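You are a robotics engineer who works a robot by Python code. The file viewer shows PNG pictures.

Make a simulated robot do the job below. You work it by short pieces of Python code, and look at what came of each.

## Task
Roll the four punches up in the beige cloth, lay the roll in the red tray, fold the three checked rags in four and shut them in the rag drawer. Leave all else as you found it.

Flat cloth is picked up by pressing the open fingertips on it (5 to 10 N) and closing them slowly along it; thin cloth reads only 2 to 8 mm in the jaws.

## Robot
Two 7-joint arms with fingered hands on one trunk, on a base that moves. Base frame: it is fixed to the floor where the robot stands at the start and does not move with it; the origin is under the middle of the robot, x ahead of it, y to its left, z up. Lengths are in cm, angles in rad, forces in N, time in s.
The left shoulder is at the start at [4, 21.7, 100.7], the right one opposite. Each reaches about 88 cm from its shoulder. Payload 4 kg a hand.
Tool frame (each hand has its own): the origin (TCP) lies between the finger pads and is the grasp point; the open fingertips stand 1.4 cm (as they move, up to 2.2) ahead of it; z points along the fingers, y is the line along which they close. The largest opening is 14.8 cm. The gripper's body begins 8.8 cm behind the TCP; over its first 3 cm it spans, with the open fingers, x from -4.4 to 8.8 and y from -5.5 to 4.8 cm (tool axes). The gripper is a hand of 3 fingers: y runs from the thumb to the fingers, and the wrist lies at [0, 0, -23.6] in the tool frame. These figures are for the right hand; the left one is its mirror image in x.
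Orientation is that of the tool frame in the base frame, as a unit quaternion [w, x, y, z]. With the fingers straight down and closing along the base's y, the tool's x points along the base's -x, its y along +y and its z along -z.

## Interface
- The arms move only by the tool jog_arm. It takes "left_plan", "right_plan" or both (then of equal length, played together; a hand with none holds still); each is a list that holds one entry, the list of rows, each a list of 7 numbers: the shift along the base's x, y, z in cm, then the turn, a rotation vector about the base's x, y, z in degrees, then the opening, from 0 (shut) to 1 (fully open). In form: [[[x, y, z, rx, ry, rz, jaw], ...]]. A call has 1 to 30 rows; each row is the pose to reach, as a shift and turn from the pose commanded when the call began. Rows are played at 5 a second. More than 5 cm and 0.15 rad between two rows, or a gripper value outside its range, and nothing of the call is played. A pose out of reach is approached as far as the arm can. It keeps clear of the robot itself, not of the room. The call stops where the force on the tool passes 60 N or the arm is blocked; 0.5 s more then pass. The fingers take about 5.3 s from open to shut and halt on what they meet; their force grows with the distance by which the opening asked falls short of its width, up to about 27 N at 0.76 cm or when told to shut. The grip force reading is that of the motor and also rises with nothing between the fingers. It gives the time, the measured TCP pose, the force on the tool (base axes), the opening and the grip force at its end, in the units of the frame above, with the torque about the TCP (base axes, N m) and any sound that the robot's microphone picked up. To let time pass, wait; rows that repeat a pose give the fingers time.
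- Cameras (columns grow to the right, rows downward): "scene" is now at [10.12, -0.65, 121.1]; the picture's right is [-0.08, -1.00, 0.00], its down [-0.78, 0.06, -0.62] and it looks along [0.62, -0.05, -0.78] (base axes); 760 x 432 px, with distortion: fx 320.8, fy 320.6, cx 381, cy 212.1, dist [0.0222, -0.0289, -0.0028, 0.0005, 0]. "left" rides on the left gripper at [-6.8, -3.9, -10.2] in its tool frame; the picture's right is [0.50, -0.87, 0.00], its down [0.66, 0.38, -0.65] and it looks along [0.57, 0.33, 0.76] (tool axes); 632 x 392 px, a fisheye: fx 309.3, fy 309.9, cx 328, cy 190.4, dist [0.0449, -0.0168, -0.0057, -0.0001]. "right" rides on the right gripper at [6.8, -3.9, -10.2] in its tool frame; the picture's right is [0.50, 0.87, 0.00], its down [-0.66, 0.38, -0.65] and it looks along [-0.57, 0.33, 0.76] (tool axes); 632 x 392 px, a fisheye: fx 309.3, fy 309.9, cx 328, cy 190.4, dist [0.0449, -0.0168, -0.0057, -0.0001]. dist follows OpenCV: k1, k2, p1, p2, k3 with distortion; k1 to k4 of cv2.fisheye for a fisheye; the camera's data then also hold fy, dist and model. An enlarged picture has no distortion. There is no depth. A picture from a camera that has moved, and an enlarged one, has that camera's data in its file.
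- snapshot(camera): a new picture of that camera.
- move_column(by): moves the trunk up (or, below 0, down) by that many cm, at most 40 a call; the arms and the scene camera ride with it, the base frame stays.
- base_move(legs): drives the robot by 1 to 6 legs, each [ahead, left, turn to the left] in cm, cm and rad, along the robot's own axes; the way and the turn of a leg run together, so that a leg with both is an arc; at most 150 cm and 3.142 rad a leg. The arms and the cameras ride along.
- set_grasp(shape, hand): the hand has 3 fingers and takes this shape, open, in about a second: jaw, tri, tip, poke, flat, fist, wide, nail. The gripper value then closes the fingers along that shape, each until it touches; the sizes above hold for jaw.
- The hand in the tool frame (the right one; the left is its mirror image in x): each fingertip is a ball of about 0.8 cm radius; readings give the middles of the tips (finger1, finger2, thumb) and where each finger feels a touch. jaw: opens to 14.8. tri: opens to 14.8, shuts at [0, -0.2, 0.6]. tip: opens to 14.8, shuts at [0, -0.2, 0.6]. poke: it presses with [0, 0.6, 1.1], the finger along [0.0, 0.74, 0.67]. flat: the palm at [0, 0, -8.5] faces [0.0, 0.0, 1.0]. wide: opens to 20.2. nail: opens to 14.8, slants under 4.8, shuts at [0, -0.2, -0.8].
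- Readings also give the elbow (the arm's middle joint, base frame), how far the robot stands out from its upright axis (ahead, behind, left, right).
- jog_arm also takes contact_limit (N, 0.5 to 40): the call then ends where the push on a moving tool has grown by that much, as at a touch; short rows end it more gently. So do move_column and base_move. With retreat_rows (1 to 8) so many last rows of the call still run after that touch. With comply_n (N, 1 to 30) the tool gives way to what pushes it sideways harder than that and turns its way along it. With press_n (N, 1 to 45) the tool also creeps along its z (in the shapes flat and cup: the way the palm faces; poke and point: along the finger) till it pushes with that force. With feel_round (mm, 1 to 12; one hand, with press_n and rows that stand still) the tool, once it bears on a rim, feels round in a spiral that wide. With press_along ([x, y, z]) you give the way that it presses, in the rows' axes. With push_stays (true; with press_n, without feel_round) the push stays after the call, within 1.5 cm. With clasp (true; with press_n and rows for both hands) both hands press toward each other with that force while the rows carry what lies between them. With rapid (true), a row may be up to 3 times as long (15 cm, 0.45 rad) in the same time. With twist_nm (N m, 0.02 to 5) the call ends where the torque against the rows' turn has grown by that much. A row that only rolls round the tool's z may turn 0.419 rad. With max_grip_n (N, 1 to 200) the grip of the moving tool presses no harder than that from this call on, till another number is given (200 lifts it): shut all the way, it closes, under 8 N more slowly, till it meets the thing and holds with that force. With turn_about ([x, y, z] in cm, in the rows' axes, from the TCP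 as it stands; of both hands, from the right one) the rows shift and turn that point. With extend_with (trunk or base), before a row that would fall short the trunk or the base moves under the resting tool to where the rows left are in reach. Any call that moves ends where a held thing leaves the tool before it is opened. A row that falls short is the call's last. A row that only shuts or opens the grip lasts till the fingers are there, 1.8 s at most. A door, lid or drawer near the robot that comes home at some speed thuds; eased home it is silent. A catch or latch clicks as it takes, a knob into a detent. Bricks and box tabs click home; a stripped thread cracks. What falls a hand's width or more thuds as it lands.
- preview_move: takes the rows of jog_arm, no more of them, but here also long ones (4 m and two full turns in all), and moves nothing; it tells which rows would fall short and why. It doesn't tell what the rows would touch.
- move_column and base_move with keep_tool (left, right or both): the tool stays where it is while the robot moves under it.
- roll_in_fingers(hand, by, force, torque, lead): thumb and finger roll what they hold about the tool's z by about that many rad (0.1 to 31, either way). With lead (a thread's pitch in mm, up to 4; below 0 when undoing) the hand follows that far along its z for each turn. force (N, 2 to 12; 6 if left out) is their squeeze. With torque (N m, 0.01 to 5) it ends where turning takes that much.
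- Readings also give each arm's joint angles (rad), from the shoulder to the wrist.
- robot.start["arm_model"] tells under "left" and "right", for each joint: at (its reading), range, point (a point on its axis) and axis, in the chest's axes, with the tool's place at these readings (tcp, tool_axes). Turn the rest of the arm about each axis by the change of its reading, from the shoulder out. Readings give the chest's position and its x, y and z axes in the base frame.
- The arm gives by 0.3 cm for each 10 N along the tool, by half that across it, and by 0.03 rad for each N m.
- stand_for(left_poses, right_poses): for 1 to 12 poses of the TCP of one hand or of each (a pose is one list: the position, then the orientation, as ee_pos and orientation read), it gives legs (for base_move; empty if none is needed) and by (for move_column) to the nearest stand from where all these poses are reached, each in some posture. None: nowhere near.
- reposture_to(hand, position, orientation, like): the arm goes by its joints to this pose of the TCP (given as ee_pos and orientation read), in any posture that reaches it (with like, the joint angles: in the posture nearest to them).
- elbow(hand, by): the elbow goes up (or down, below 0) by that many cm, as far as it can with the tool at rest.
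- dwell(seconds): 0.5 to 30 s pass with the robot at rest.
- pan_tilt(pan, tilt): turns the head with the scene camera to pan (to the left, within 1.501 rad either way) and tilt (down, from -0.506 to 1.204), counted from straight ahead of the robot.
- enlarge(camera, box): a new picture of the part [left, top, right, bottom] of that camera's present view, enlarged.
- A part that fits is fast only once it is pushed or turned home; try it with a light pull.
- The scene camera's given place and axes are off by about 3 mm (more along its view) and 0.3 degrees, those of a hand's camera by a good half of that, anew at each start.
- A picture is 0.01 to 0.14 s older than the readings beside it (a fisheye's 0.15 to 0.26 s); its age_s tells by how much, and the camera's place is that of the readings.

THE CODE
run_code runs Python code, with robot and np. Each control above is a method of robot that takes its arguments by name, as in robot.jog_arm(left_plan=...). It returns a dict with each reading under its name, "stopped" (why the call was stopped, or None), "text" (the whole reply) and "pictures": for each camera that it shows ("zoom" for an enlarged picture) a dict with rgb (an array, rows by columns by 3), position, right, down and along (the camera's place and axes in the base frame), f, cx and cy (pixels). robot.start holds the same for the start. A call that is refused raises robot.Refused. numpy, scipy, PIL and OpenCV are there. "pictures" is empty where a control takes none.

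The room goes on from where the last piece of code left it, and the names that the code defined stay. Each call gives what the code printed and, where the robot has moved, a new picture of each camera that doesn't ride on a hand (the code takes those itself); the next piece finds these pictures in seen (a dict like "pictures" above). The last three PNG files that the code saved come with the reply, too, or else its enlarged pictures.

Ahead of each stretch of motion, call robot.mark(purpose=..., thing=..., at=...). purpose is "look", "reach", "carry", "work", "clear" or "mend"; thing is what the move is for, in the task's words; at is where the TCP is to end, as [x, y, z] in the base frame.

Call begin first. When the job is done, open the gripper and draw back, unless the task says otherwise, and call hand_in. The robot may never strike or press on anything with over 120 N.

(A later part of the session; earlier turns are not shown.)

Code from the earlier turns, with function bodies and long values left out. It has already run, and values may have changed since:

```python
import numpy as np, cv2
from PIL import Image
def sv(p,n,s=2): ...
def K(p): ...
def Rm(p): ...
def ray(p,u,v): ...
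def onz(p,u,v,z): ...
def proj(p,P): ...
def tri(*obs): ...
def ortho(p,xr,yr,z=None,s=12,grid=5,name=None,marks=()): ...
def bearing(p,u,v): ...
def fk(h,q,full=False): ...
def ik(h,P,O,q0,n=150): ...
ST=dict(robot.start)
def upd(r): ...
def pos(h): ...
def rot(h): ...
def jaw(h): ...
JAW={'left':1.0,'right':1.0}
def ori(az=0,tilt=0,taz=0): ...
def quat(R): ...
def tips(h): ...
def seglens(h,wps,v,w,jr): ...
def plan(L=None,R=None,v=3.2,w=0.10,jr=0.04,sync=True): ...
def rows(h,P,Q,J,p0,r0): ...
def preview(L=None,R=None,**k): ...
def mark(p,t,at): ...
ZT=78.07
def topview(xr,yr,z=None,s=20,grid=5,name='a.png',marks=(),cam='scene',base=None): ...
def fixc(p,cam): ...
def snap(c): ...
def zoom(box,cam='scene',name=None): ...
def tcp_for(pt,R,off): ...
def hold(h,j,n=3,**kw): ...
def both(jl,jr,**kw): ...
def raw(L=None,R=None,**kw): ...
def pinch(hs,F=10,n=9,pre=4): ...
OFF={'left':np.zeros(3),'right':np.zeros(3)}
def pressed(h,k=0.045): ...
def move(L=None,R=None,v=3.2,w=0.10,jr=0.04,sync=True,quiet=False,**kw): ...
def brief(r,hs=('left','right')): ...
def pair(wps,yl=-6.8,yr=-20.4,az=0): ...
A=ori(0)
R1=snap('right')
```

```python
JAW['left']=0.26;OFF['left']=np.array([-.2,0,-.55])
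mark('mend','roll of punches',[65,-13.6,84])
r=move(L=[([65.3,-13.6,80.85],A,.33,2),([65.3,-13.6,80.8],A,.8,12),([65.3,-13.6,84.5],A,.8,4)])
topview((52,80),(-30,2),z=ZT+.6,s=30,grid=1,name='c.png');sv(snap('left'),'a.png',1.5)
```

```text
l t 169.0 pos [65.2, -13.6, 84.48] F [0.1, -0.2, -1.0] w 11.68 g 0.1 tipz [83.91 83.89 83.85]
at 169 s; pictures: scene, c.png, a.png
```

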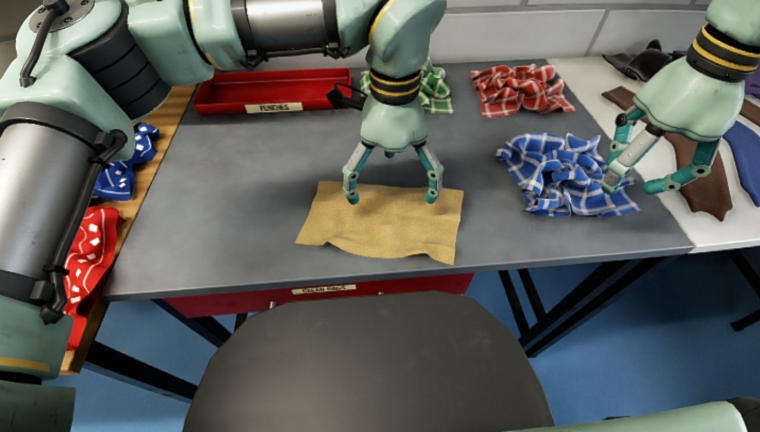

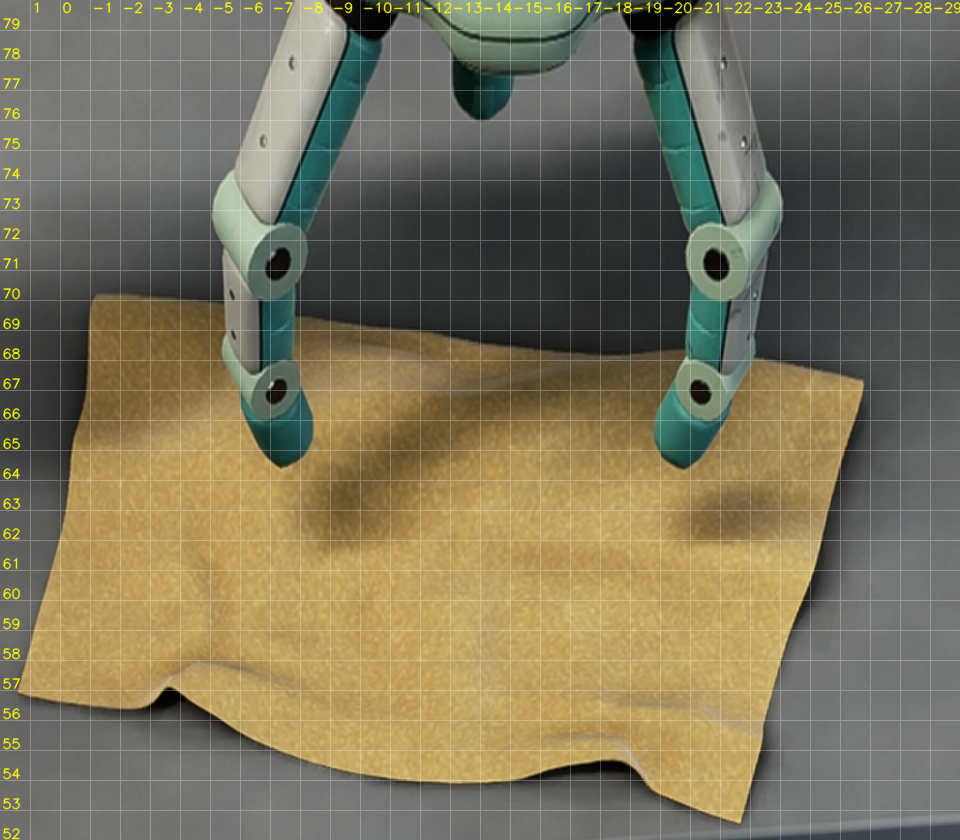

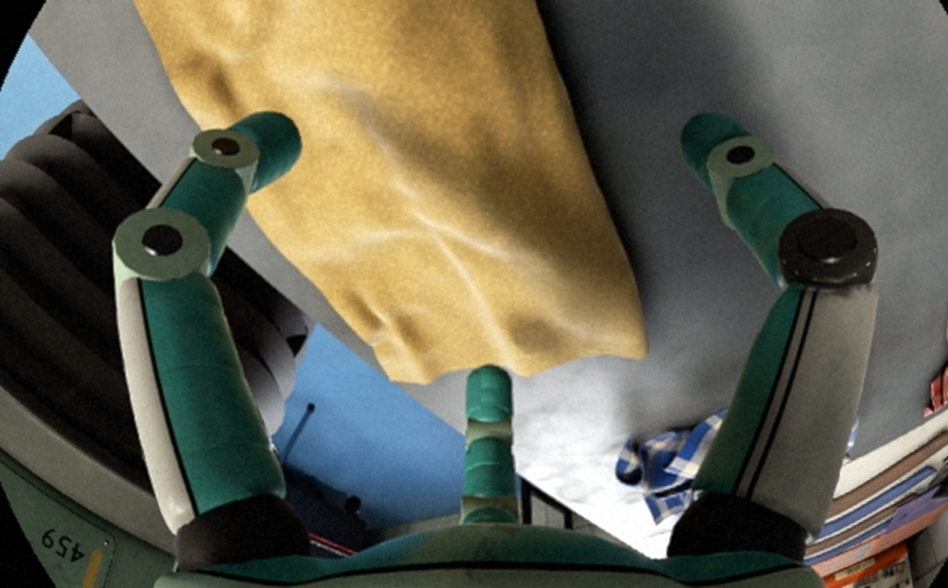

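```python
AL=ori(-36.5);AR=ori(23.5)
mark('reach','roll of punches (ends)',[67.1,-1.7,79.6])
wl=[([66.5,-5,84.5],ori(-25),.66),([67.1,-1.5,83],AL,.62)];wr=[([62,-32,88],ori(16),.52),([64.3,-25.8,83],AR,.62)]
r=move(L=wl,R=wr,v=2.6)
L1=snap('left');R1=snap('right');sv(L1,'a.png',1.7);sv(R1,'b.png',1.7)
a=ortho(L1,(52,76),(-14,6),z=ZT+.6,s=30,grid=1,name='t1.png',marks=tips('left'));b=ortho(R1,(52,76),(-34,-14),z=ZT+.6,s=30,grid=1,name='t2.png',marks=tips('right'))
def hcat(ns,out):
    ims=[np.array(Image.open(n)) for n in ns];H=max(i.shape[0] for i in ims)
    Image.fromarray(np.hstack([np.pad(i,((0,H-i.shape[0]),(0,6),(0,0))) for i in ims])).save(out)
hcat(['t1.png','t2.png'],'c.png')
import os
for n in('a.png','b.png','c.png'): Image.open(n).copy().save(n)
```

```text
l t 171.3 pos [67.15, -1.49, 83.06] F [-0.3, -0.2, 0.0] w 9.17 g 0.2 tipz [82.44 82.39 82.47]
r t 171.3 pos [64.31, -25.78, 83.01] F [0.5, 0.3, 0.5] w 9.13 g 0.0 tipz [82.46 82.42 82.41]
at 171 s; pictures: scene, a.png, b.png, c.png
```

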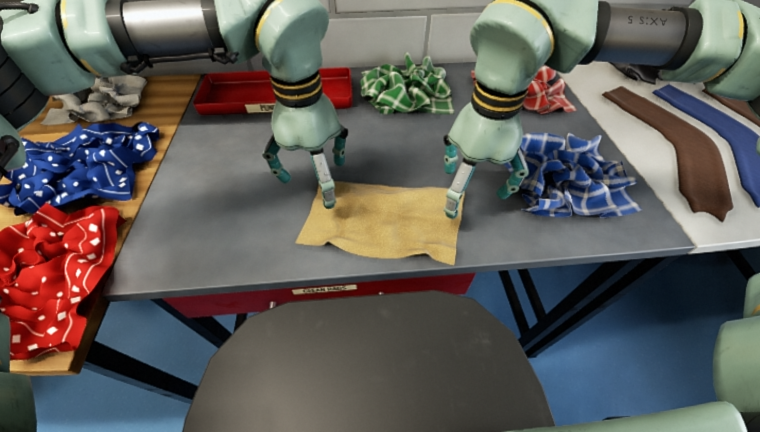

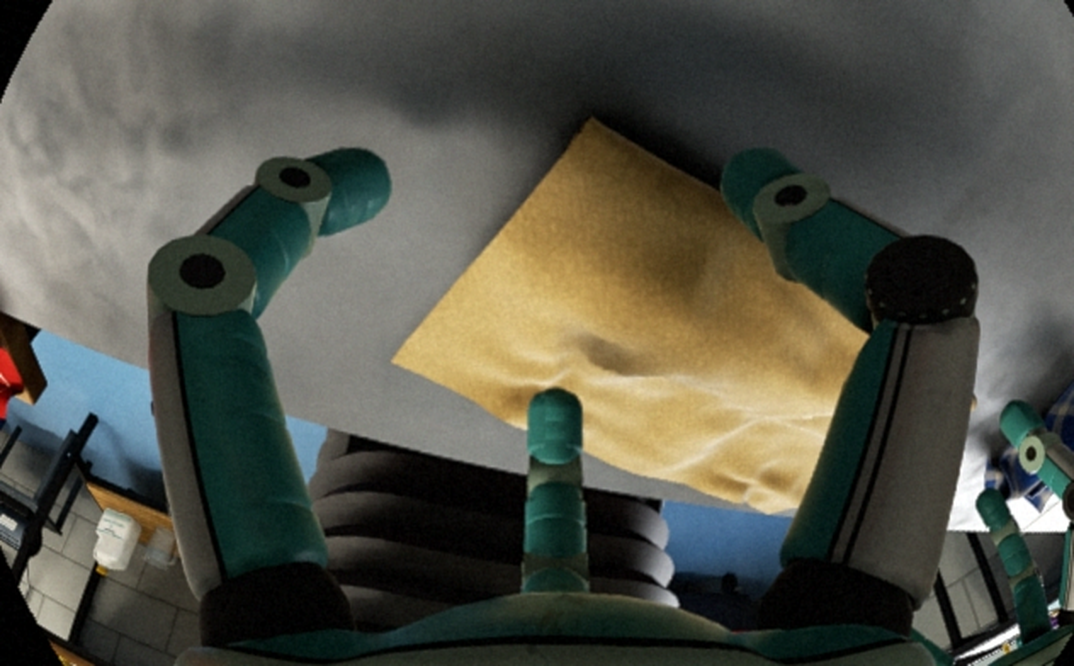

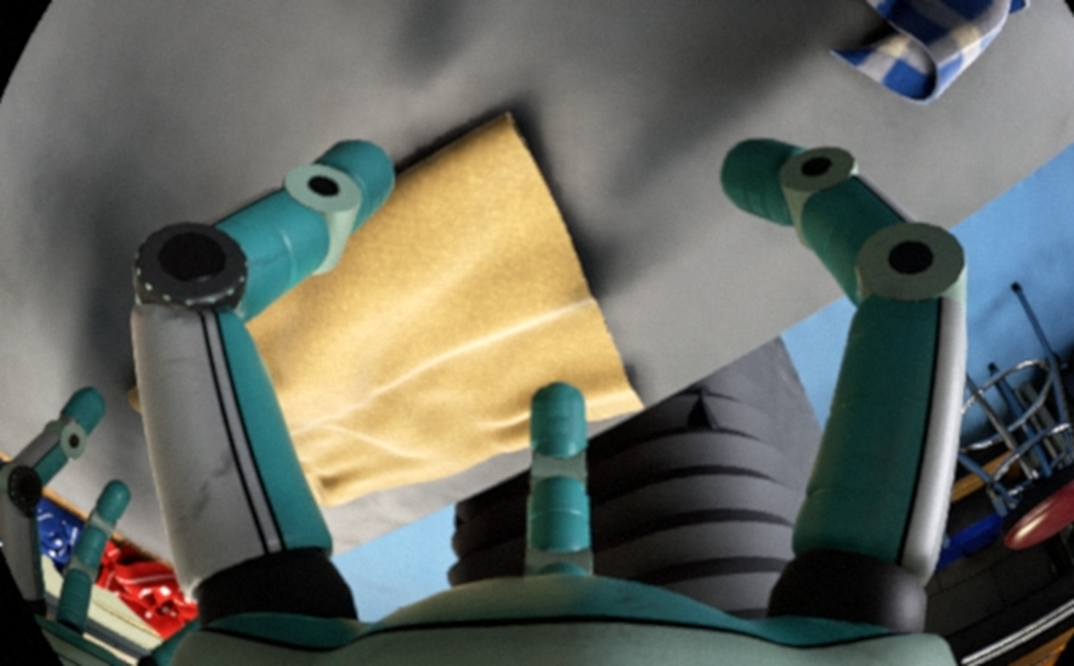

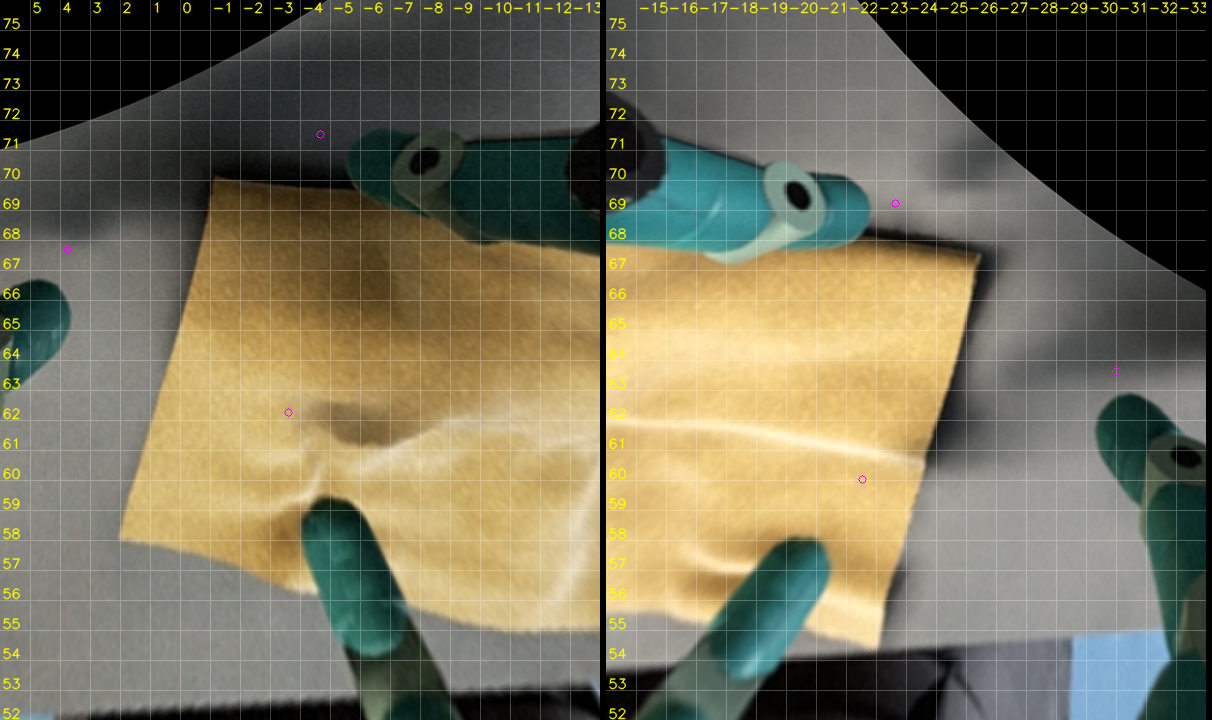

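```python
def pinch(hs,F=10,n=9,pre=4,shift=None,post=2,tries=4):
    shift=shift or {}
    j0={h:JAW[h] for h in hs};done=0
    for k in range(tries):
        a={};m=n-done;p=pre if k==0 else 1
        for h in hs:
            s=np.array(shift.get(h,[0,0,0]),float)*m/n
            js=j0[h] if k==0 else min(JAW[h],ST[h+'_gripper_width']/14.8)
            R_=[[0,0,0,0,0,0,js]]*p+[[*(s*(i+1)/m),0,0,0,js*(1-(i+1)/m)] for i in range(m)]+[[*s,0,0,0,0]]*post
            a['L' if h=='left' else 'R']=R_
        r=raw(**a,press_n=F,max_grip_n=200)
        if not r['stopped']: break
        import re
        row=int(re.search(r'row (\d+)',r['stopped']).group(1));adv=max(0,min(m,row-p))
        for h in hs: JAW[h]=a['L' if h=='left' else 'R'][min(row,len(R_))-1][6]
        done=min(n-2,done+adv)
    for h in hs: print(h,ST[h+'_fingertips']);pressed(h)
    return r
mark('reach','roll of punches (ends)',[66.5,-1.6,79.6])
r=move(L=[([66.55,-1.5,80.6],AL,.62,3),([66.55,-1.5,79.6],AL,.62,3)],R=[([64.3,-26.0,80.6],AR,.62,3),([64.3,-26.0,79.6],AR,.62,3)])
zoom([280,150,490,275],'scene','t1.png')
r=pinch(['left','right'],n=20,shift={'left':[-.2,-1.6,0],'right':[.2,1.6,0]})
sv(snap('left'),'a.png',1.7);sv(snap('right'),'b.png',1.7);zoom([280,150,490,275],'scene','c.png');
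```

```text
l t 173.0 pos [66.58, -1.46, 79.6] F [0.2, 0.9, 0.7] w 9.15 g 0.1 tipz [78.98 78.93 79.01]
r t 173.0 pos [64.34, -26.02, 79.59] F [0.4, 0.5, 0.4] w 9.13 g 0.1 tipz [79.02 79.   79.01]
STOPPED: stopped in row 9 (right hand): the held thing left the tool; the commanded pose is now the measured one
left_touch: [[-1.87, 1.14, 1.43], -, [0.02, -2.25, 1.4]] | right_touch: [[3.39, 2.21, 1.42], -, -]
l t 177.8 pos [66.55, -1.92, 79.43] F [-1.3, 1.1, 7.4] w 3.32 g 0.6 tipz [78.96 79.03 78.93]
r t 177.8 pos [64.48, -25.53, 79.48] F [1.8, 0.3, 8.5] w 6.8 g 0.2 tipz [78.92 79.   78.85]
left_touch: [-, -, [0.28, -0.96, 1.14]] | right_touch: [-, -, [0.07, -0.99, 1.17]]
l t 185.8 pos [66.48, -2.99, 79.23] F [0.8, 3.4, 10.6] w 1.45 g 26.5 tipz [79.04 79.01 78.85]
r t 185.8 pos [64.64, -24.43, 79.09] F [0.3, -3.9, 10.4] w 1.76 g 27.2 tipz [78.88 79.   78.9 ]
left [[-0.65, 0.42, 0.19], [0.61, 0.56, 0.21], [-0.01, -0.89, 0.39]]
right [[0.69, 0.44, 0.2], [-0.8, 0.51, 0.08], [0.06, -0.93, 0.2]]
at 187 s; pictures: scene, a.png, b.png, c.png
```

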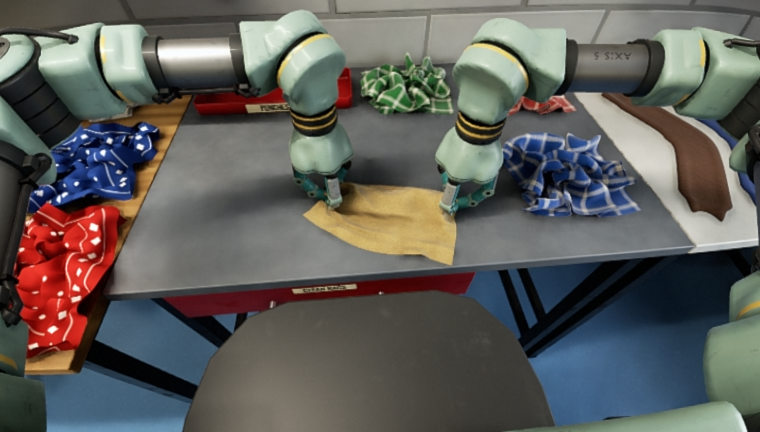

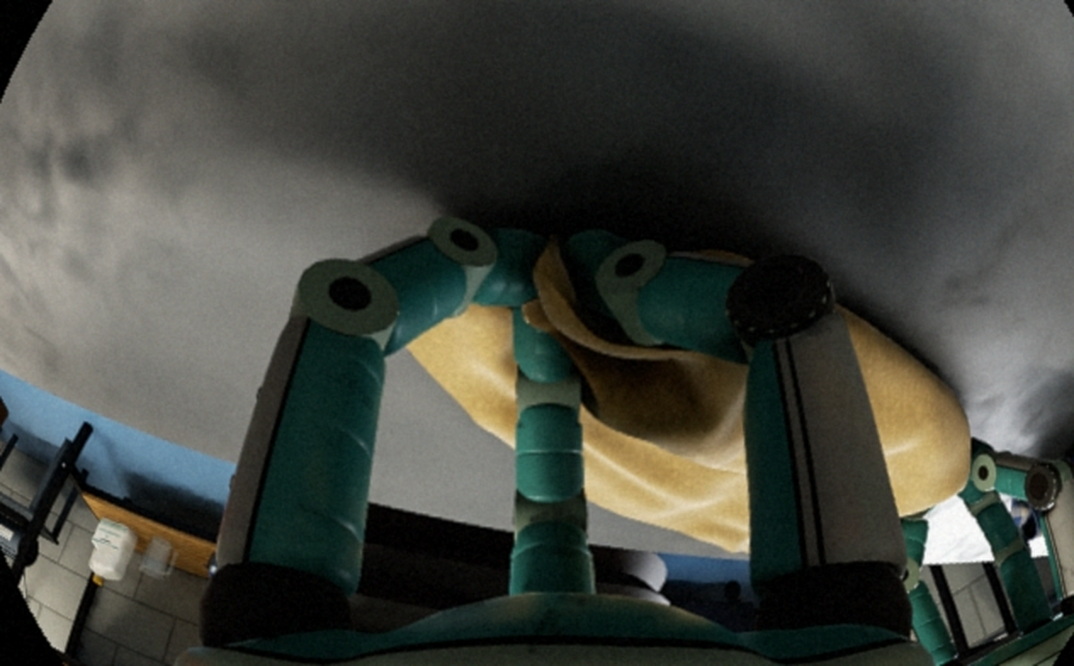

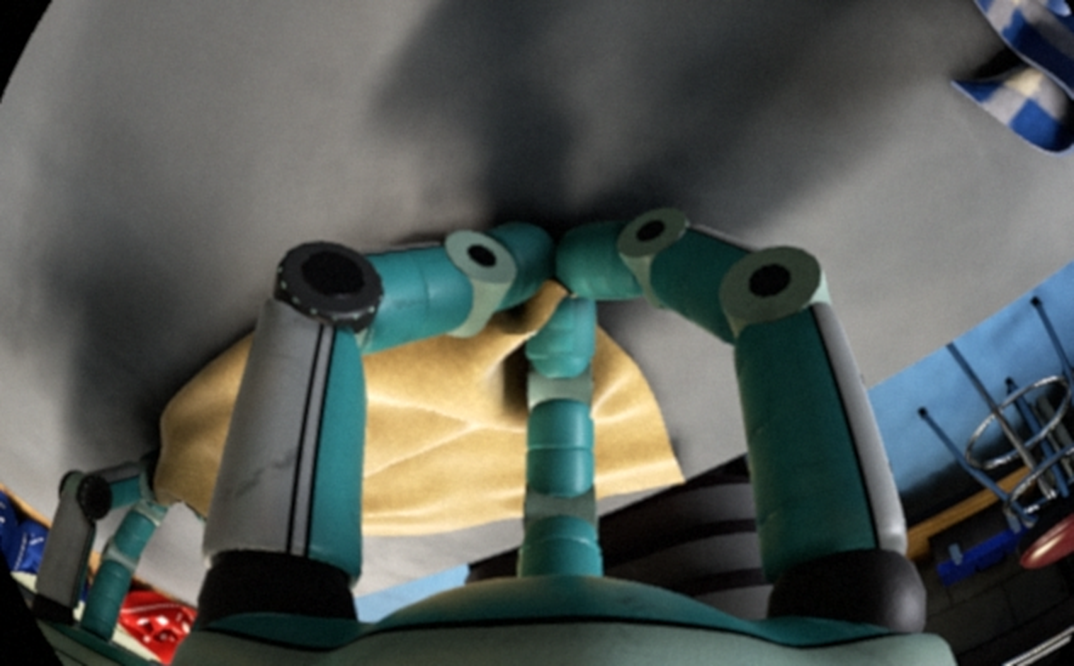

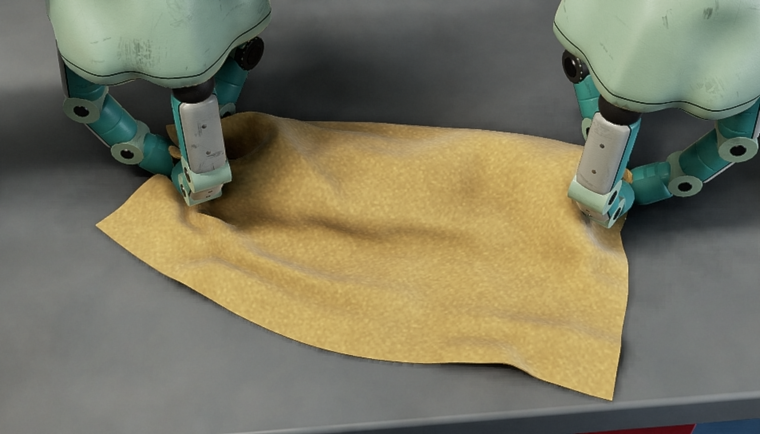

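```python
pl,pr=pos('left'),pos('right')
mark('carry','roll of punches',pl+[0,-.7,3.3])
r=move(L=[(pl+[0,-.3,1.2],AL,0,3),(pl+[0,-.8,3.3],AL,0,5)],R=[(pr+[0,.3,1.2],AR,0,3),(pr+[0,.8,3.4],AR,0,5)])
print(ST['left_fingertips'],ST['right_fingertips'])
zoom([200,50,460,270],'left','a.png');zoom([200,50,460,270],'right','b.png');zoom([280,140,490,275],'scene','c.png');
```

```text
l t 189.3 pos [66.45, -3.9, 82.54] F [-0.3, 0.2, -2.0] w 1.43 g 27.0 tipz [82.35 82.33 82.14]
r t 189.3 pos [64.63, -23.55, 82.6] F [0.4, 0.4, -1.1] w 1.74 g 27.2 tipz [82.4  82.38 82.43]
[[-0.83, 0.41, 0.19], [0.61, 0.56, 0.21], [-0.01, -0.89, 0.39]] [[0.69, 0.44, 0.2], [-0.64, 0.37, 0.22], [0.06, -1.04, 0.17]]
at 190 s; pictures: scene, a.png, b.png, c.png
```

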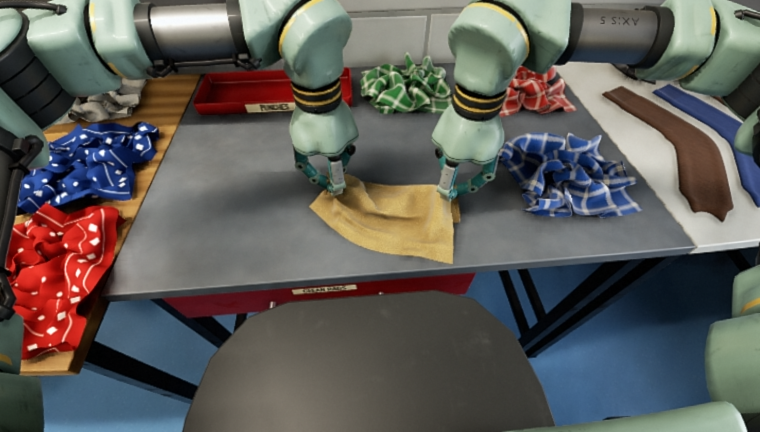

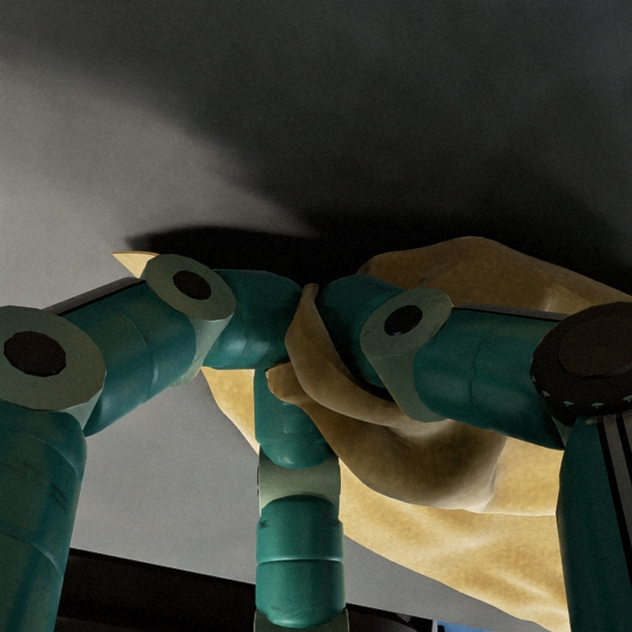

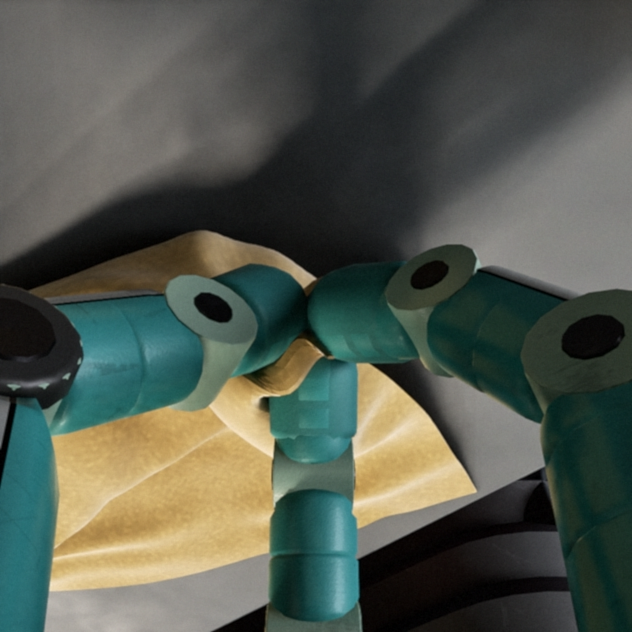

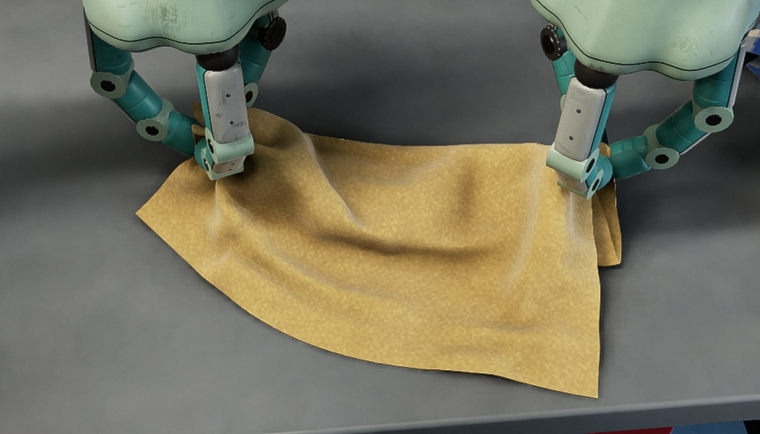

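```python
mark('mend','roll of punches',[64.6,-22,83])
r=move(R=[([64.5,-24.6,80.3],AR,0,4)],quiet=True)
JAW['right']=0.1
r=move(R=[([64.4,-25,80.35],AR,.5,10),([64.6,-23,83.5],AR,.66,4)])
pl=pos('left')
r=move(L=[([66.4,-4.3,85.6],AL,0,7)])
sv(snap('left'),'a.png',1.7);sv(snap('right'),'b.png',1.7);zoom([280,130,490,275],'scene','c.png');
```

```text
r t 196.4 pos [64.63, -23.04, 83.48] F [0.4, 0.5, -0.3] w 9.75 g 0.0 tipz [82.84 82.89 82.92]
l t 198.1 pos [66.4, -4.35, 85.57] F [0.3, -0.1, -3.1] w 1.43 g 27.3 tipz [85.38 85.36 85.18]
at 199 s; pictures: scene, a.png, b.png, c.png
```

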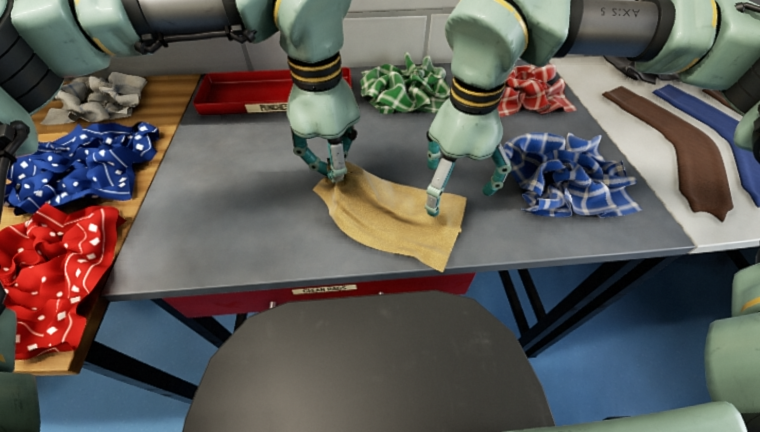

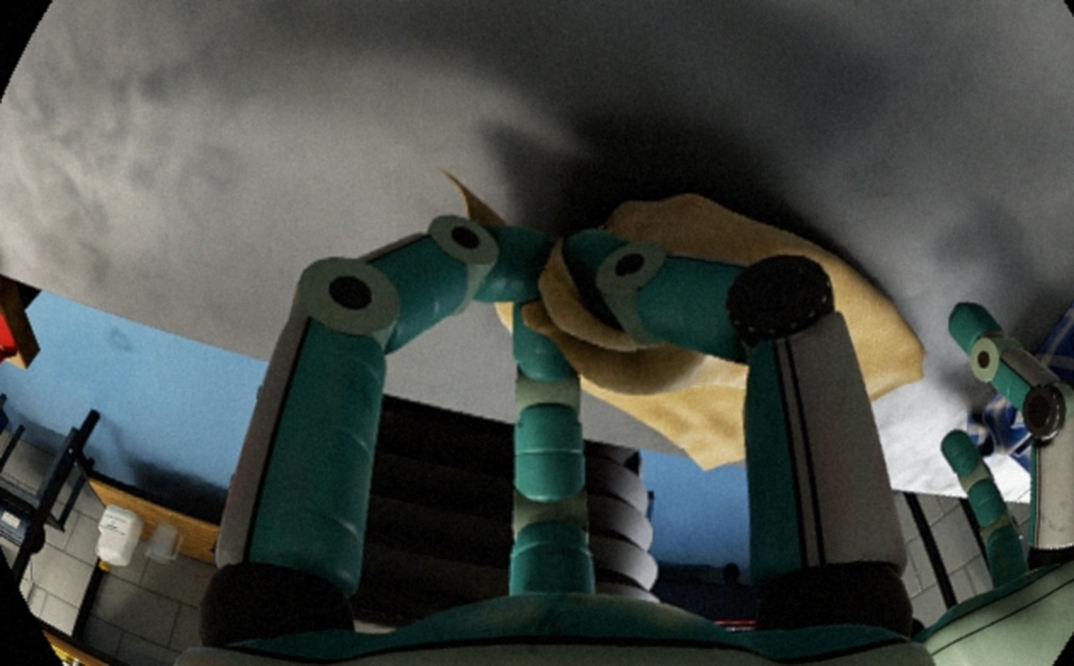

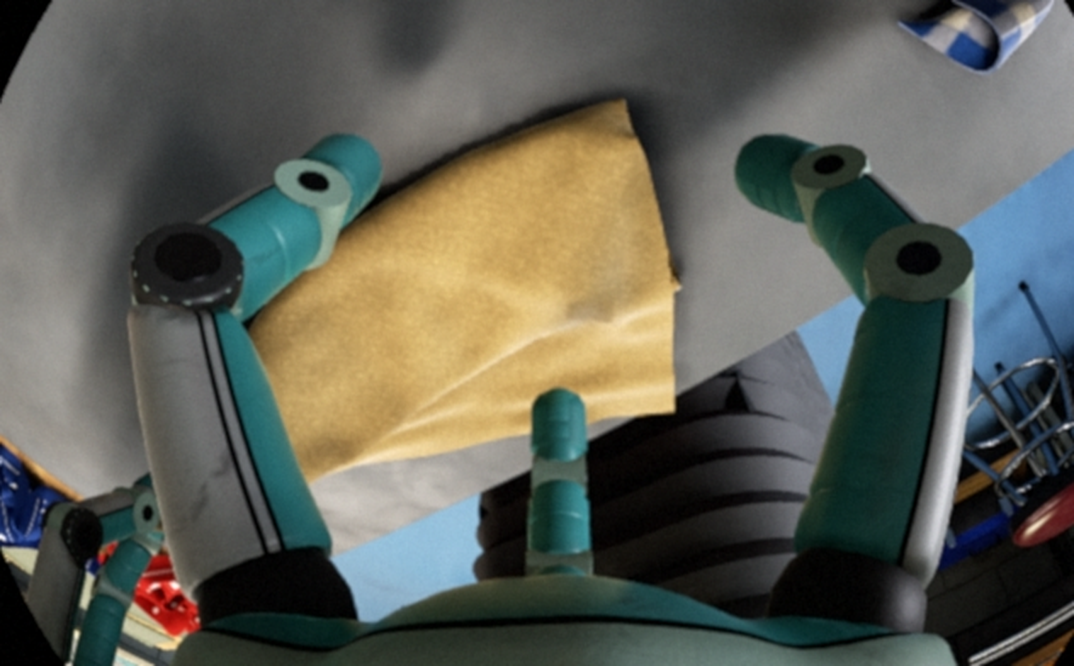

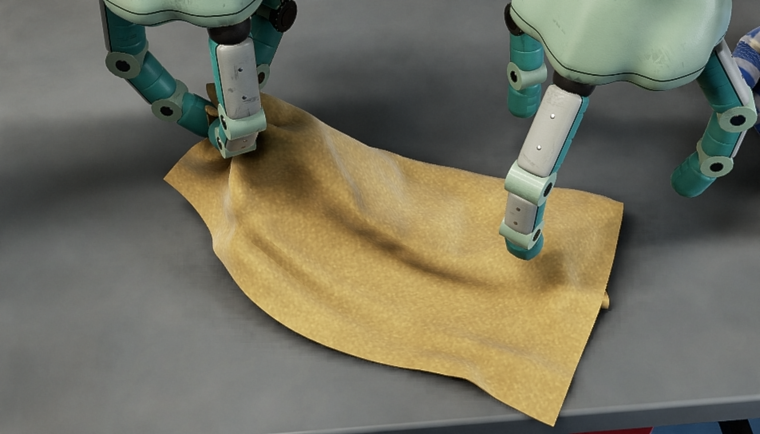

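```python
L1=snap('left');R1=snap('right')
ortho(R1,(50,76),(-32,-6),z=ZT+1.2,s=28,grid=1,name='t1.png',marks=tips('right'));topview((50,76),(-32,-6),z=ZT+1.2,s=28,grid=1,name='t2.png',marks=tips('right'))
hcat(['t1.png','t2.png'],'a.png');ortho(L1,(50,76),(-30,2),z=ZT+1.2,s=28,grid=1,name='b.png');
```

```text
at 202 s; pictures: t2.png, a.png, b.png
```

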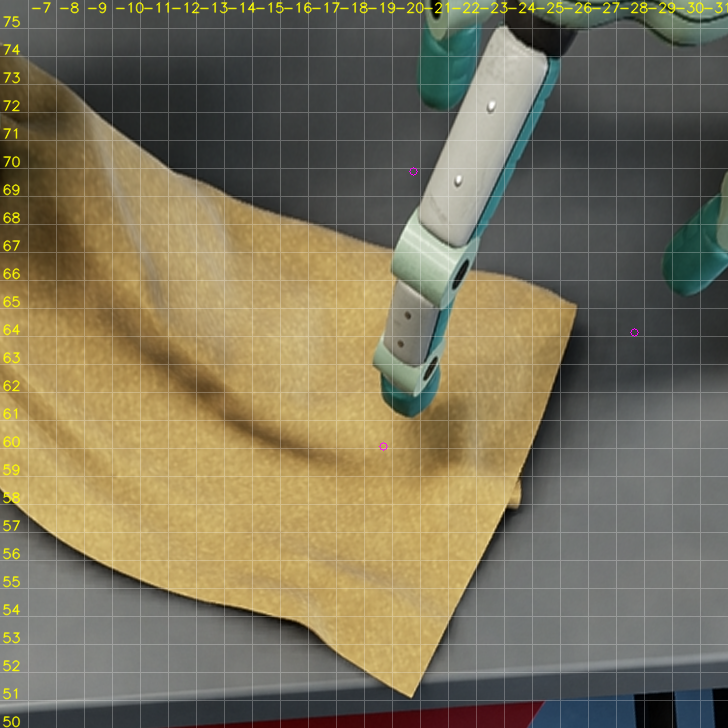

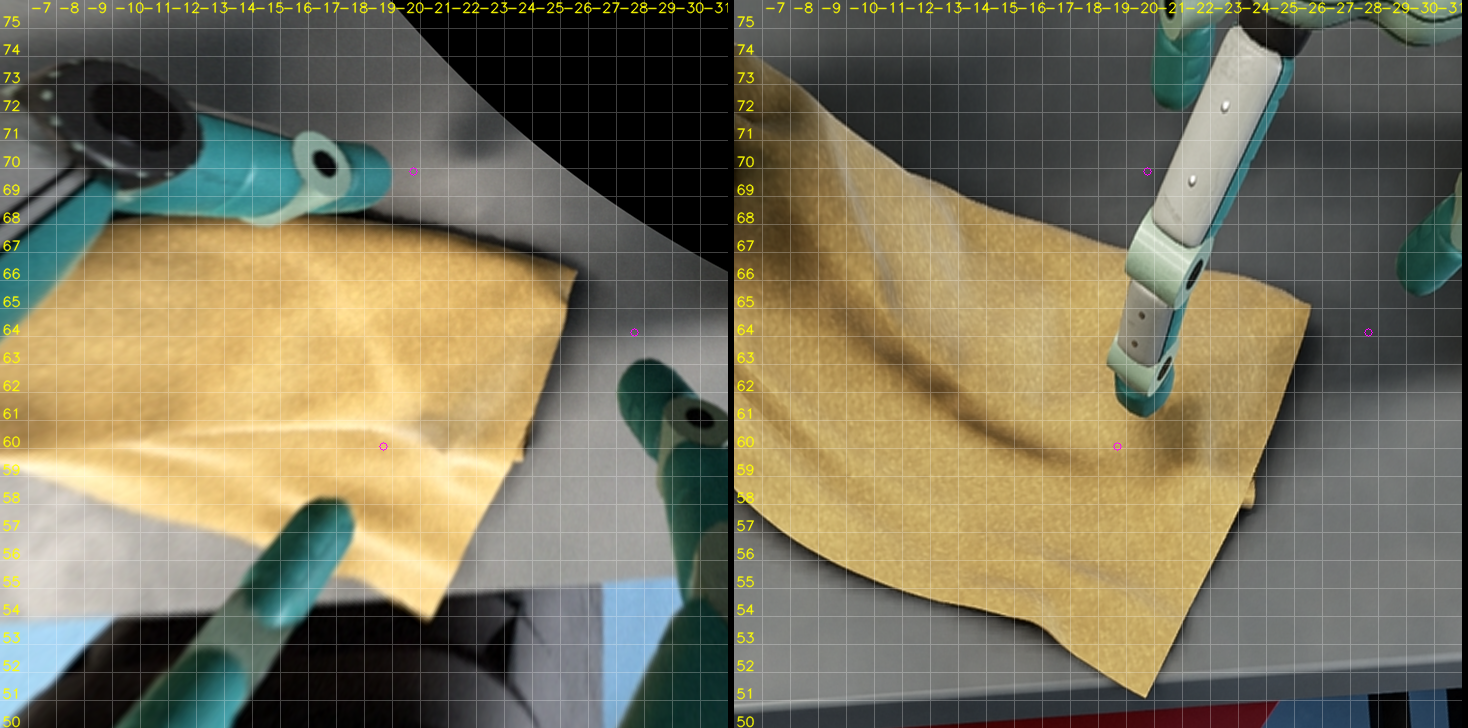

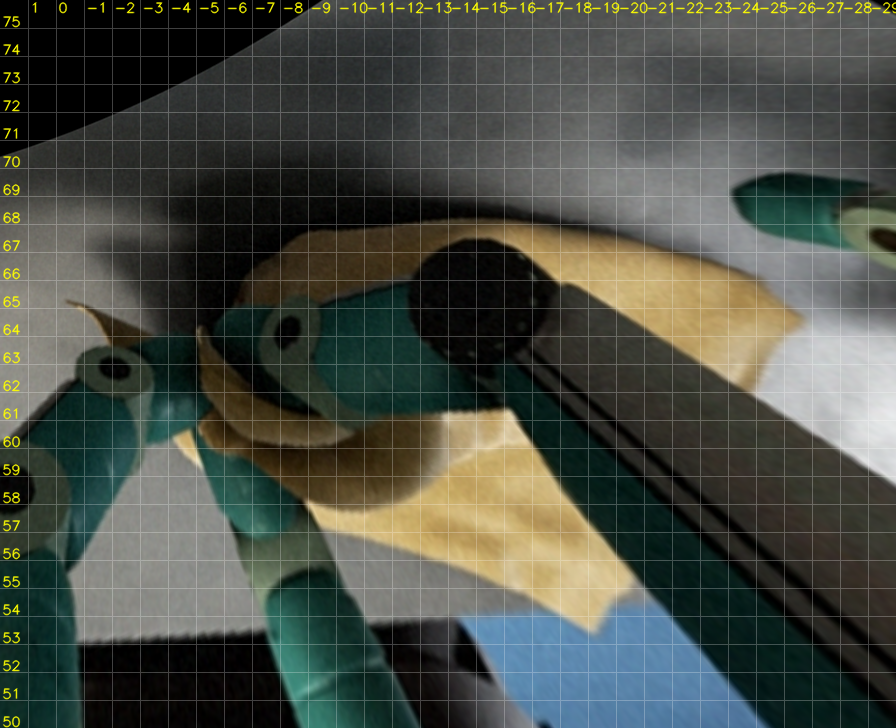

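```python
AR=ori(18)
mark('reach','roll of punches (right end)',[63.5,-20.2,79.6])
r=move(R=[([63.5,-20.2,82],AR,.72,3),([63.5,-20.2,79.65],AR,.72,5)],L=[([66.4,-4.6,86.3],AL,0,3),([66.4,-4.8,87],AL,0,5)])
zoom([280,130,490,275],'scene','t1.png')
r=pinch(['right'],F=7,n=16,pre=3)
brief(r)
sv(snap('left'),'a.png',1.7);sv(snap('right'),'b.png',1.7);zoom([280,130,490,275],'scene','c.png');
```

```text
l t 204.5 pos [66.4, -4.75, 87.02] F [-0.6, 0.1, -2.6] w 1.43 g 27.0 tipz [86.83 86.81 86.63]
r t 204.5 pos [63.54, -20.14, 79.66] F [0.6, 0.4, 0.3] w 10.54 g 0.0 tipz [79.06 79.09 79.06]
right_touch: [[0.72, 0.66, 0.44], [-1.42, 1.53, 0.46], [-0.22, -2.99, 0.66]]
r t 210.8 pos [63.59, -20.08, 79.42] F [2.4, 0.0, 7.5] w 4.62 g 27.0 tipz [79.45 79.14 78.8 ]
right [[0.94, 0.68, -0.04], [-1.7, 2.12, 0.27], [0.06, -3.45, 0.64]]
right_touch: [[0.72, 0.66, 0.44], [-1.42, 1.53, 0.46], [-0.22, -2.99, 0.66]]
l t 210.8 pos [66.36, -4.78, 87.02] F [-1.0, -1.5, -3.0] w 1.43 g 27.3 tipz [86.71 86.89 86.63]
r t 210.8 pos [63.59, -20.08, 79.42] F [2.4, 0.0, 7.5] w 4.62 g 27.0 tipz [79.45 79.14 78.8 ]
at 212 s; pictures: scene, a.png, b.png, c.png
```

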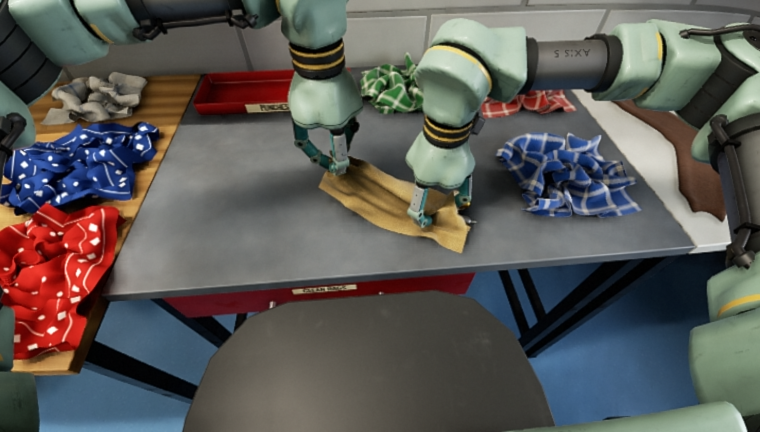

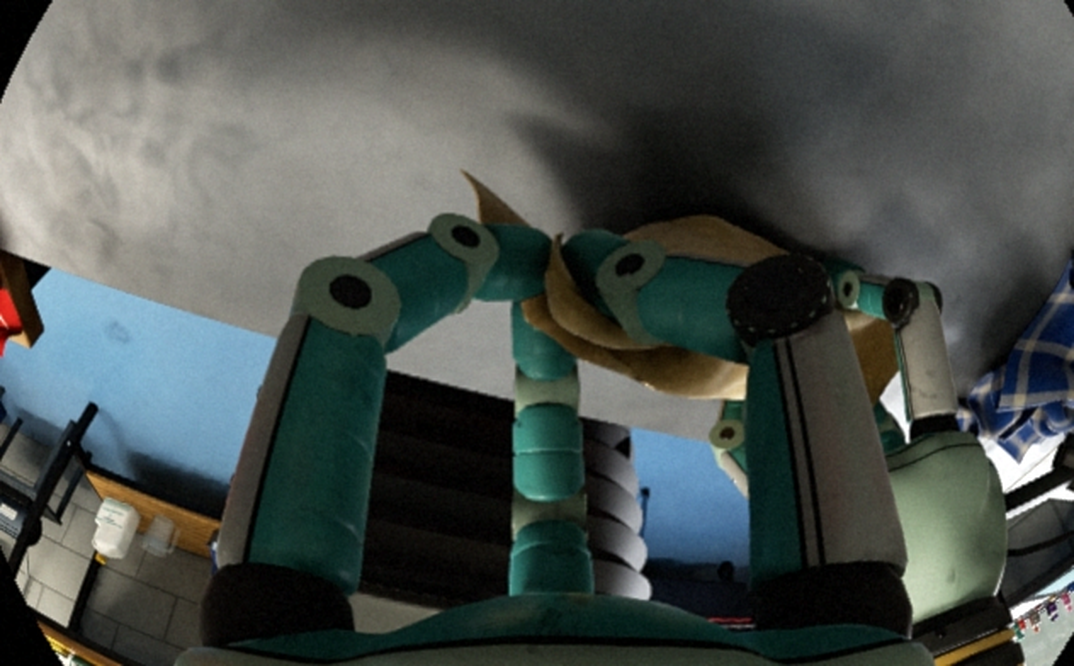

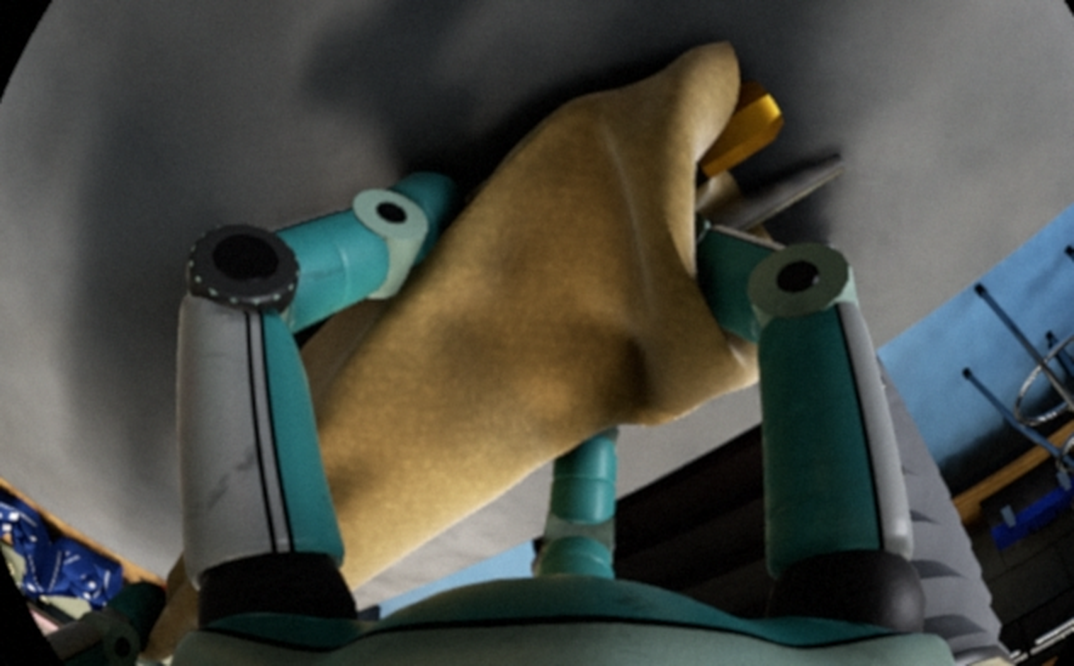

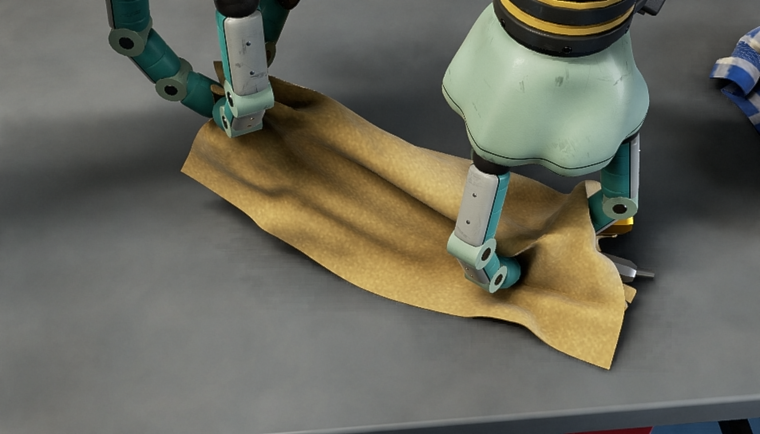

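```python
Image.open('t1.png').copy().save('a.png');zoom([400,180,500,260],'scene','b.png');topview((50,76),(-32,2),z=ZT+.7,s=30,grid=1,name='c.png',marks=tips('right'));
```

```text
at 215 s; pictures: a.png, b.png, c.png
```

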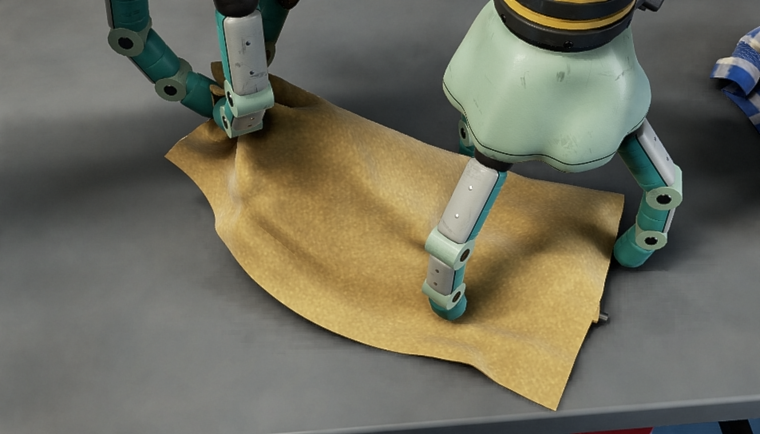

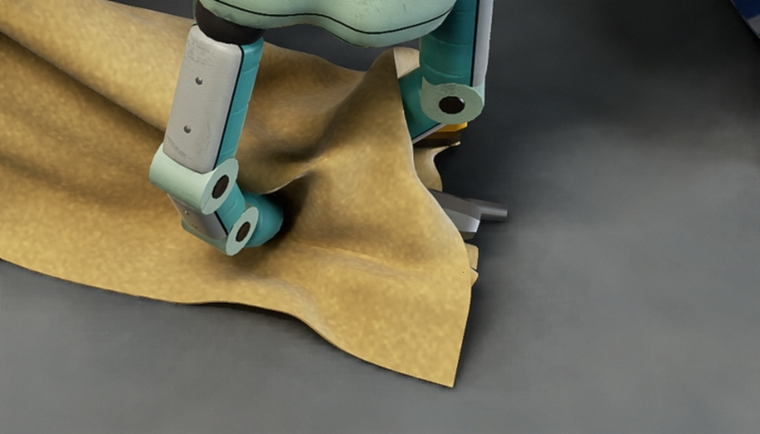

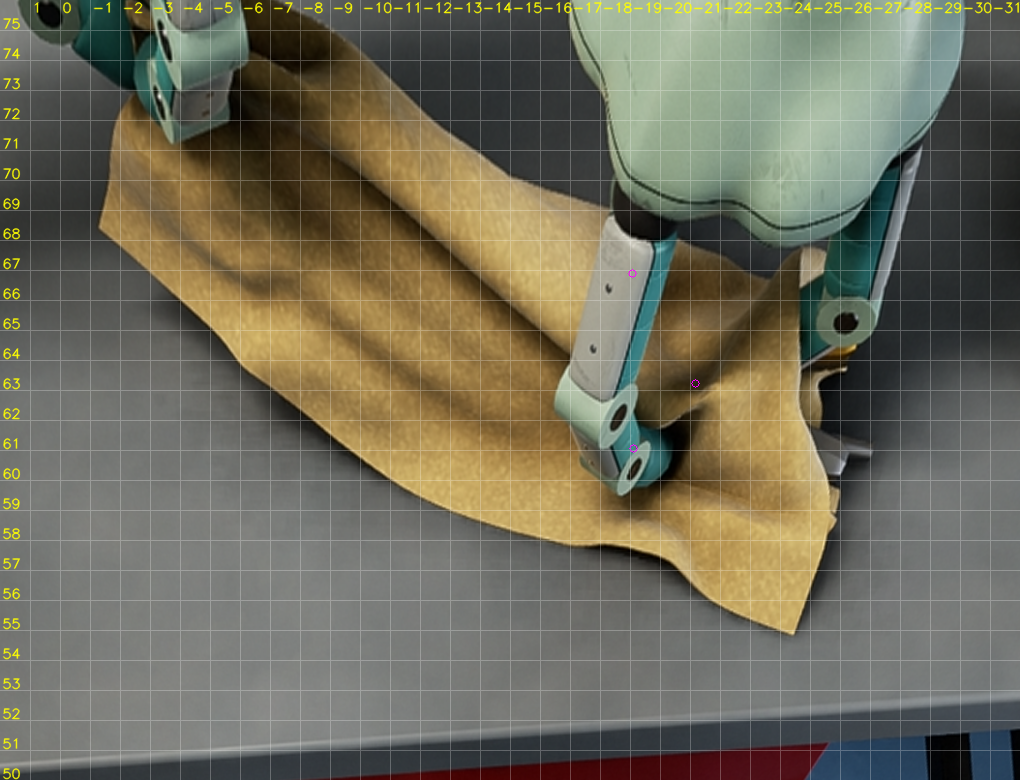

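```python
mark('mend','roll of punches',[66.4,-3.9,80.2])
pr=pos('right')
r=move(L=[([66.4,-4.0,83.5],AL,0,4),([66.4,-3.8,80.3],AL,0,5)])
JAW['right']=0.25
r=move(R=[(pr+[0,0,.3],AR,.35,2),(pr+[0,-1.5,.45],AR,.68,9),(pr+[0,-6,4.5],AR,.6,5)])
topview((50,76),(-32,2),z=ZT+.7,s=30,grid=1,name='c.png');R1=snap('right');sv(R1,'b.png',1.7);zoom([400,170,500,260],'scene','a.png');
```

```text
right_touch: [[0.04, 0.13, 0.15], [-1.24, 1.55, 0.19], [-0.21, -2.85, 0.65]]
l t 217.1 pos [66.39, -3.78, 80.44] F [-0.5, 0.0, -0.2] w 1.43 g 27.2 tipz [80.13 80.31 80.05]
r t 222.9 pos [63.43, -26.19, 83.91] F [0.6, 0.6, -0.5] w 8.87 g 0.1 tipz [83.31 83.41 83.26]
at 224 s; pictures: scene, c.png, b.png, a.png
```

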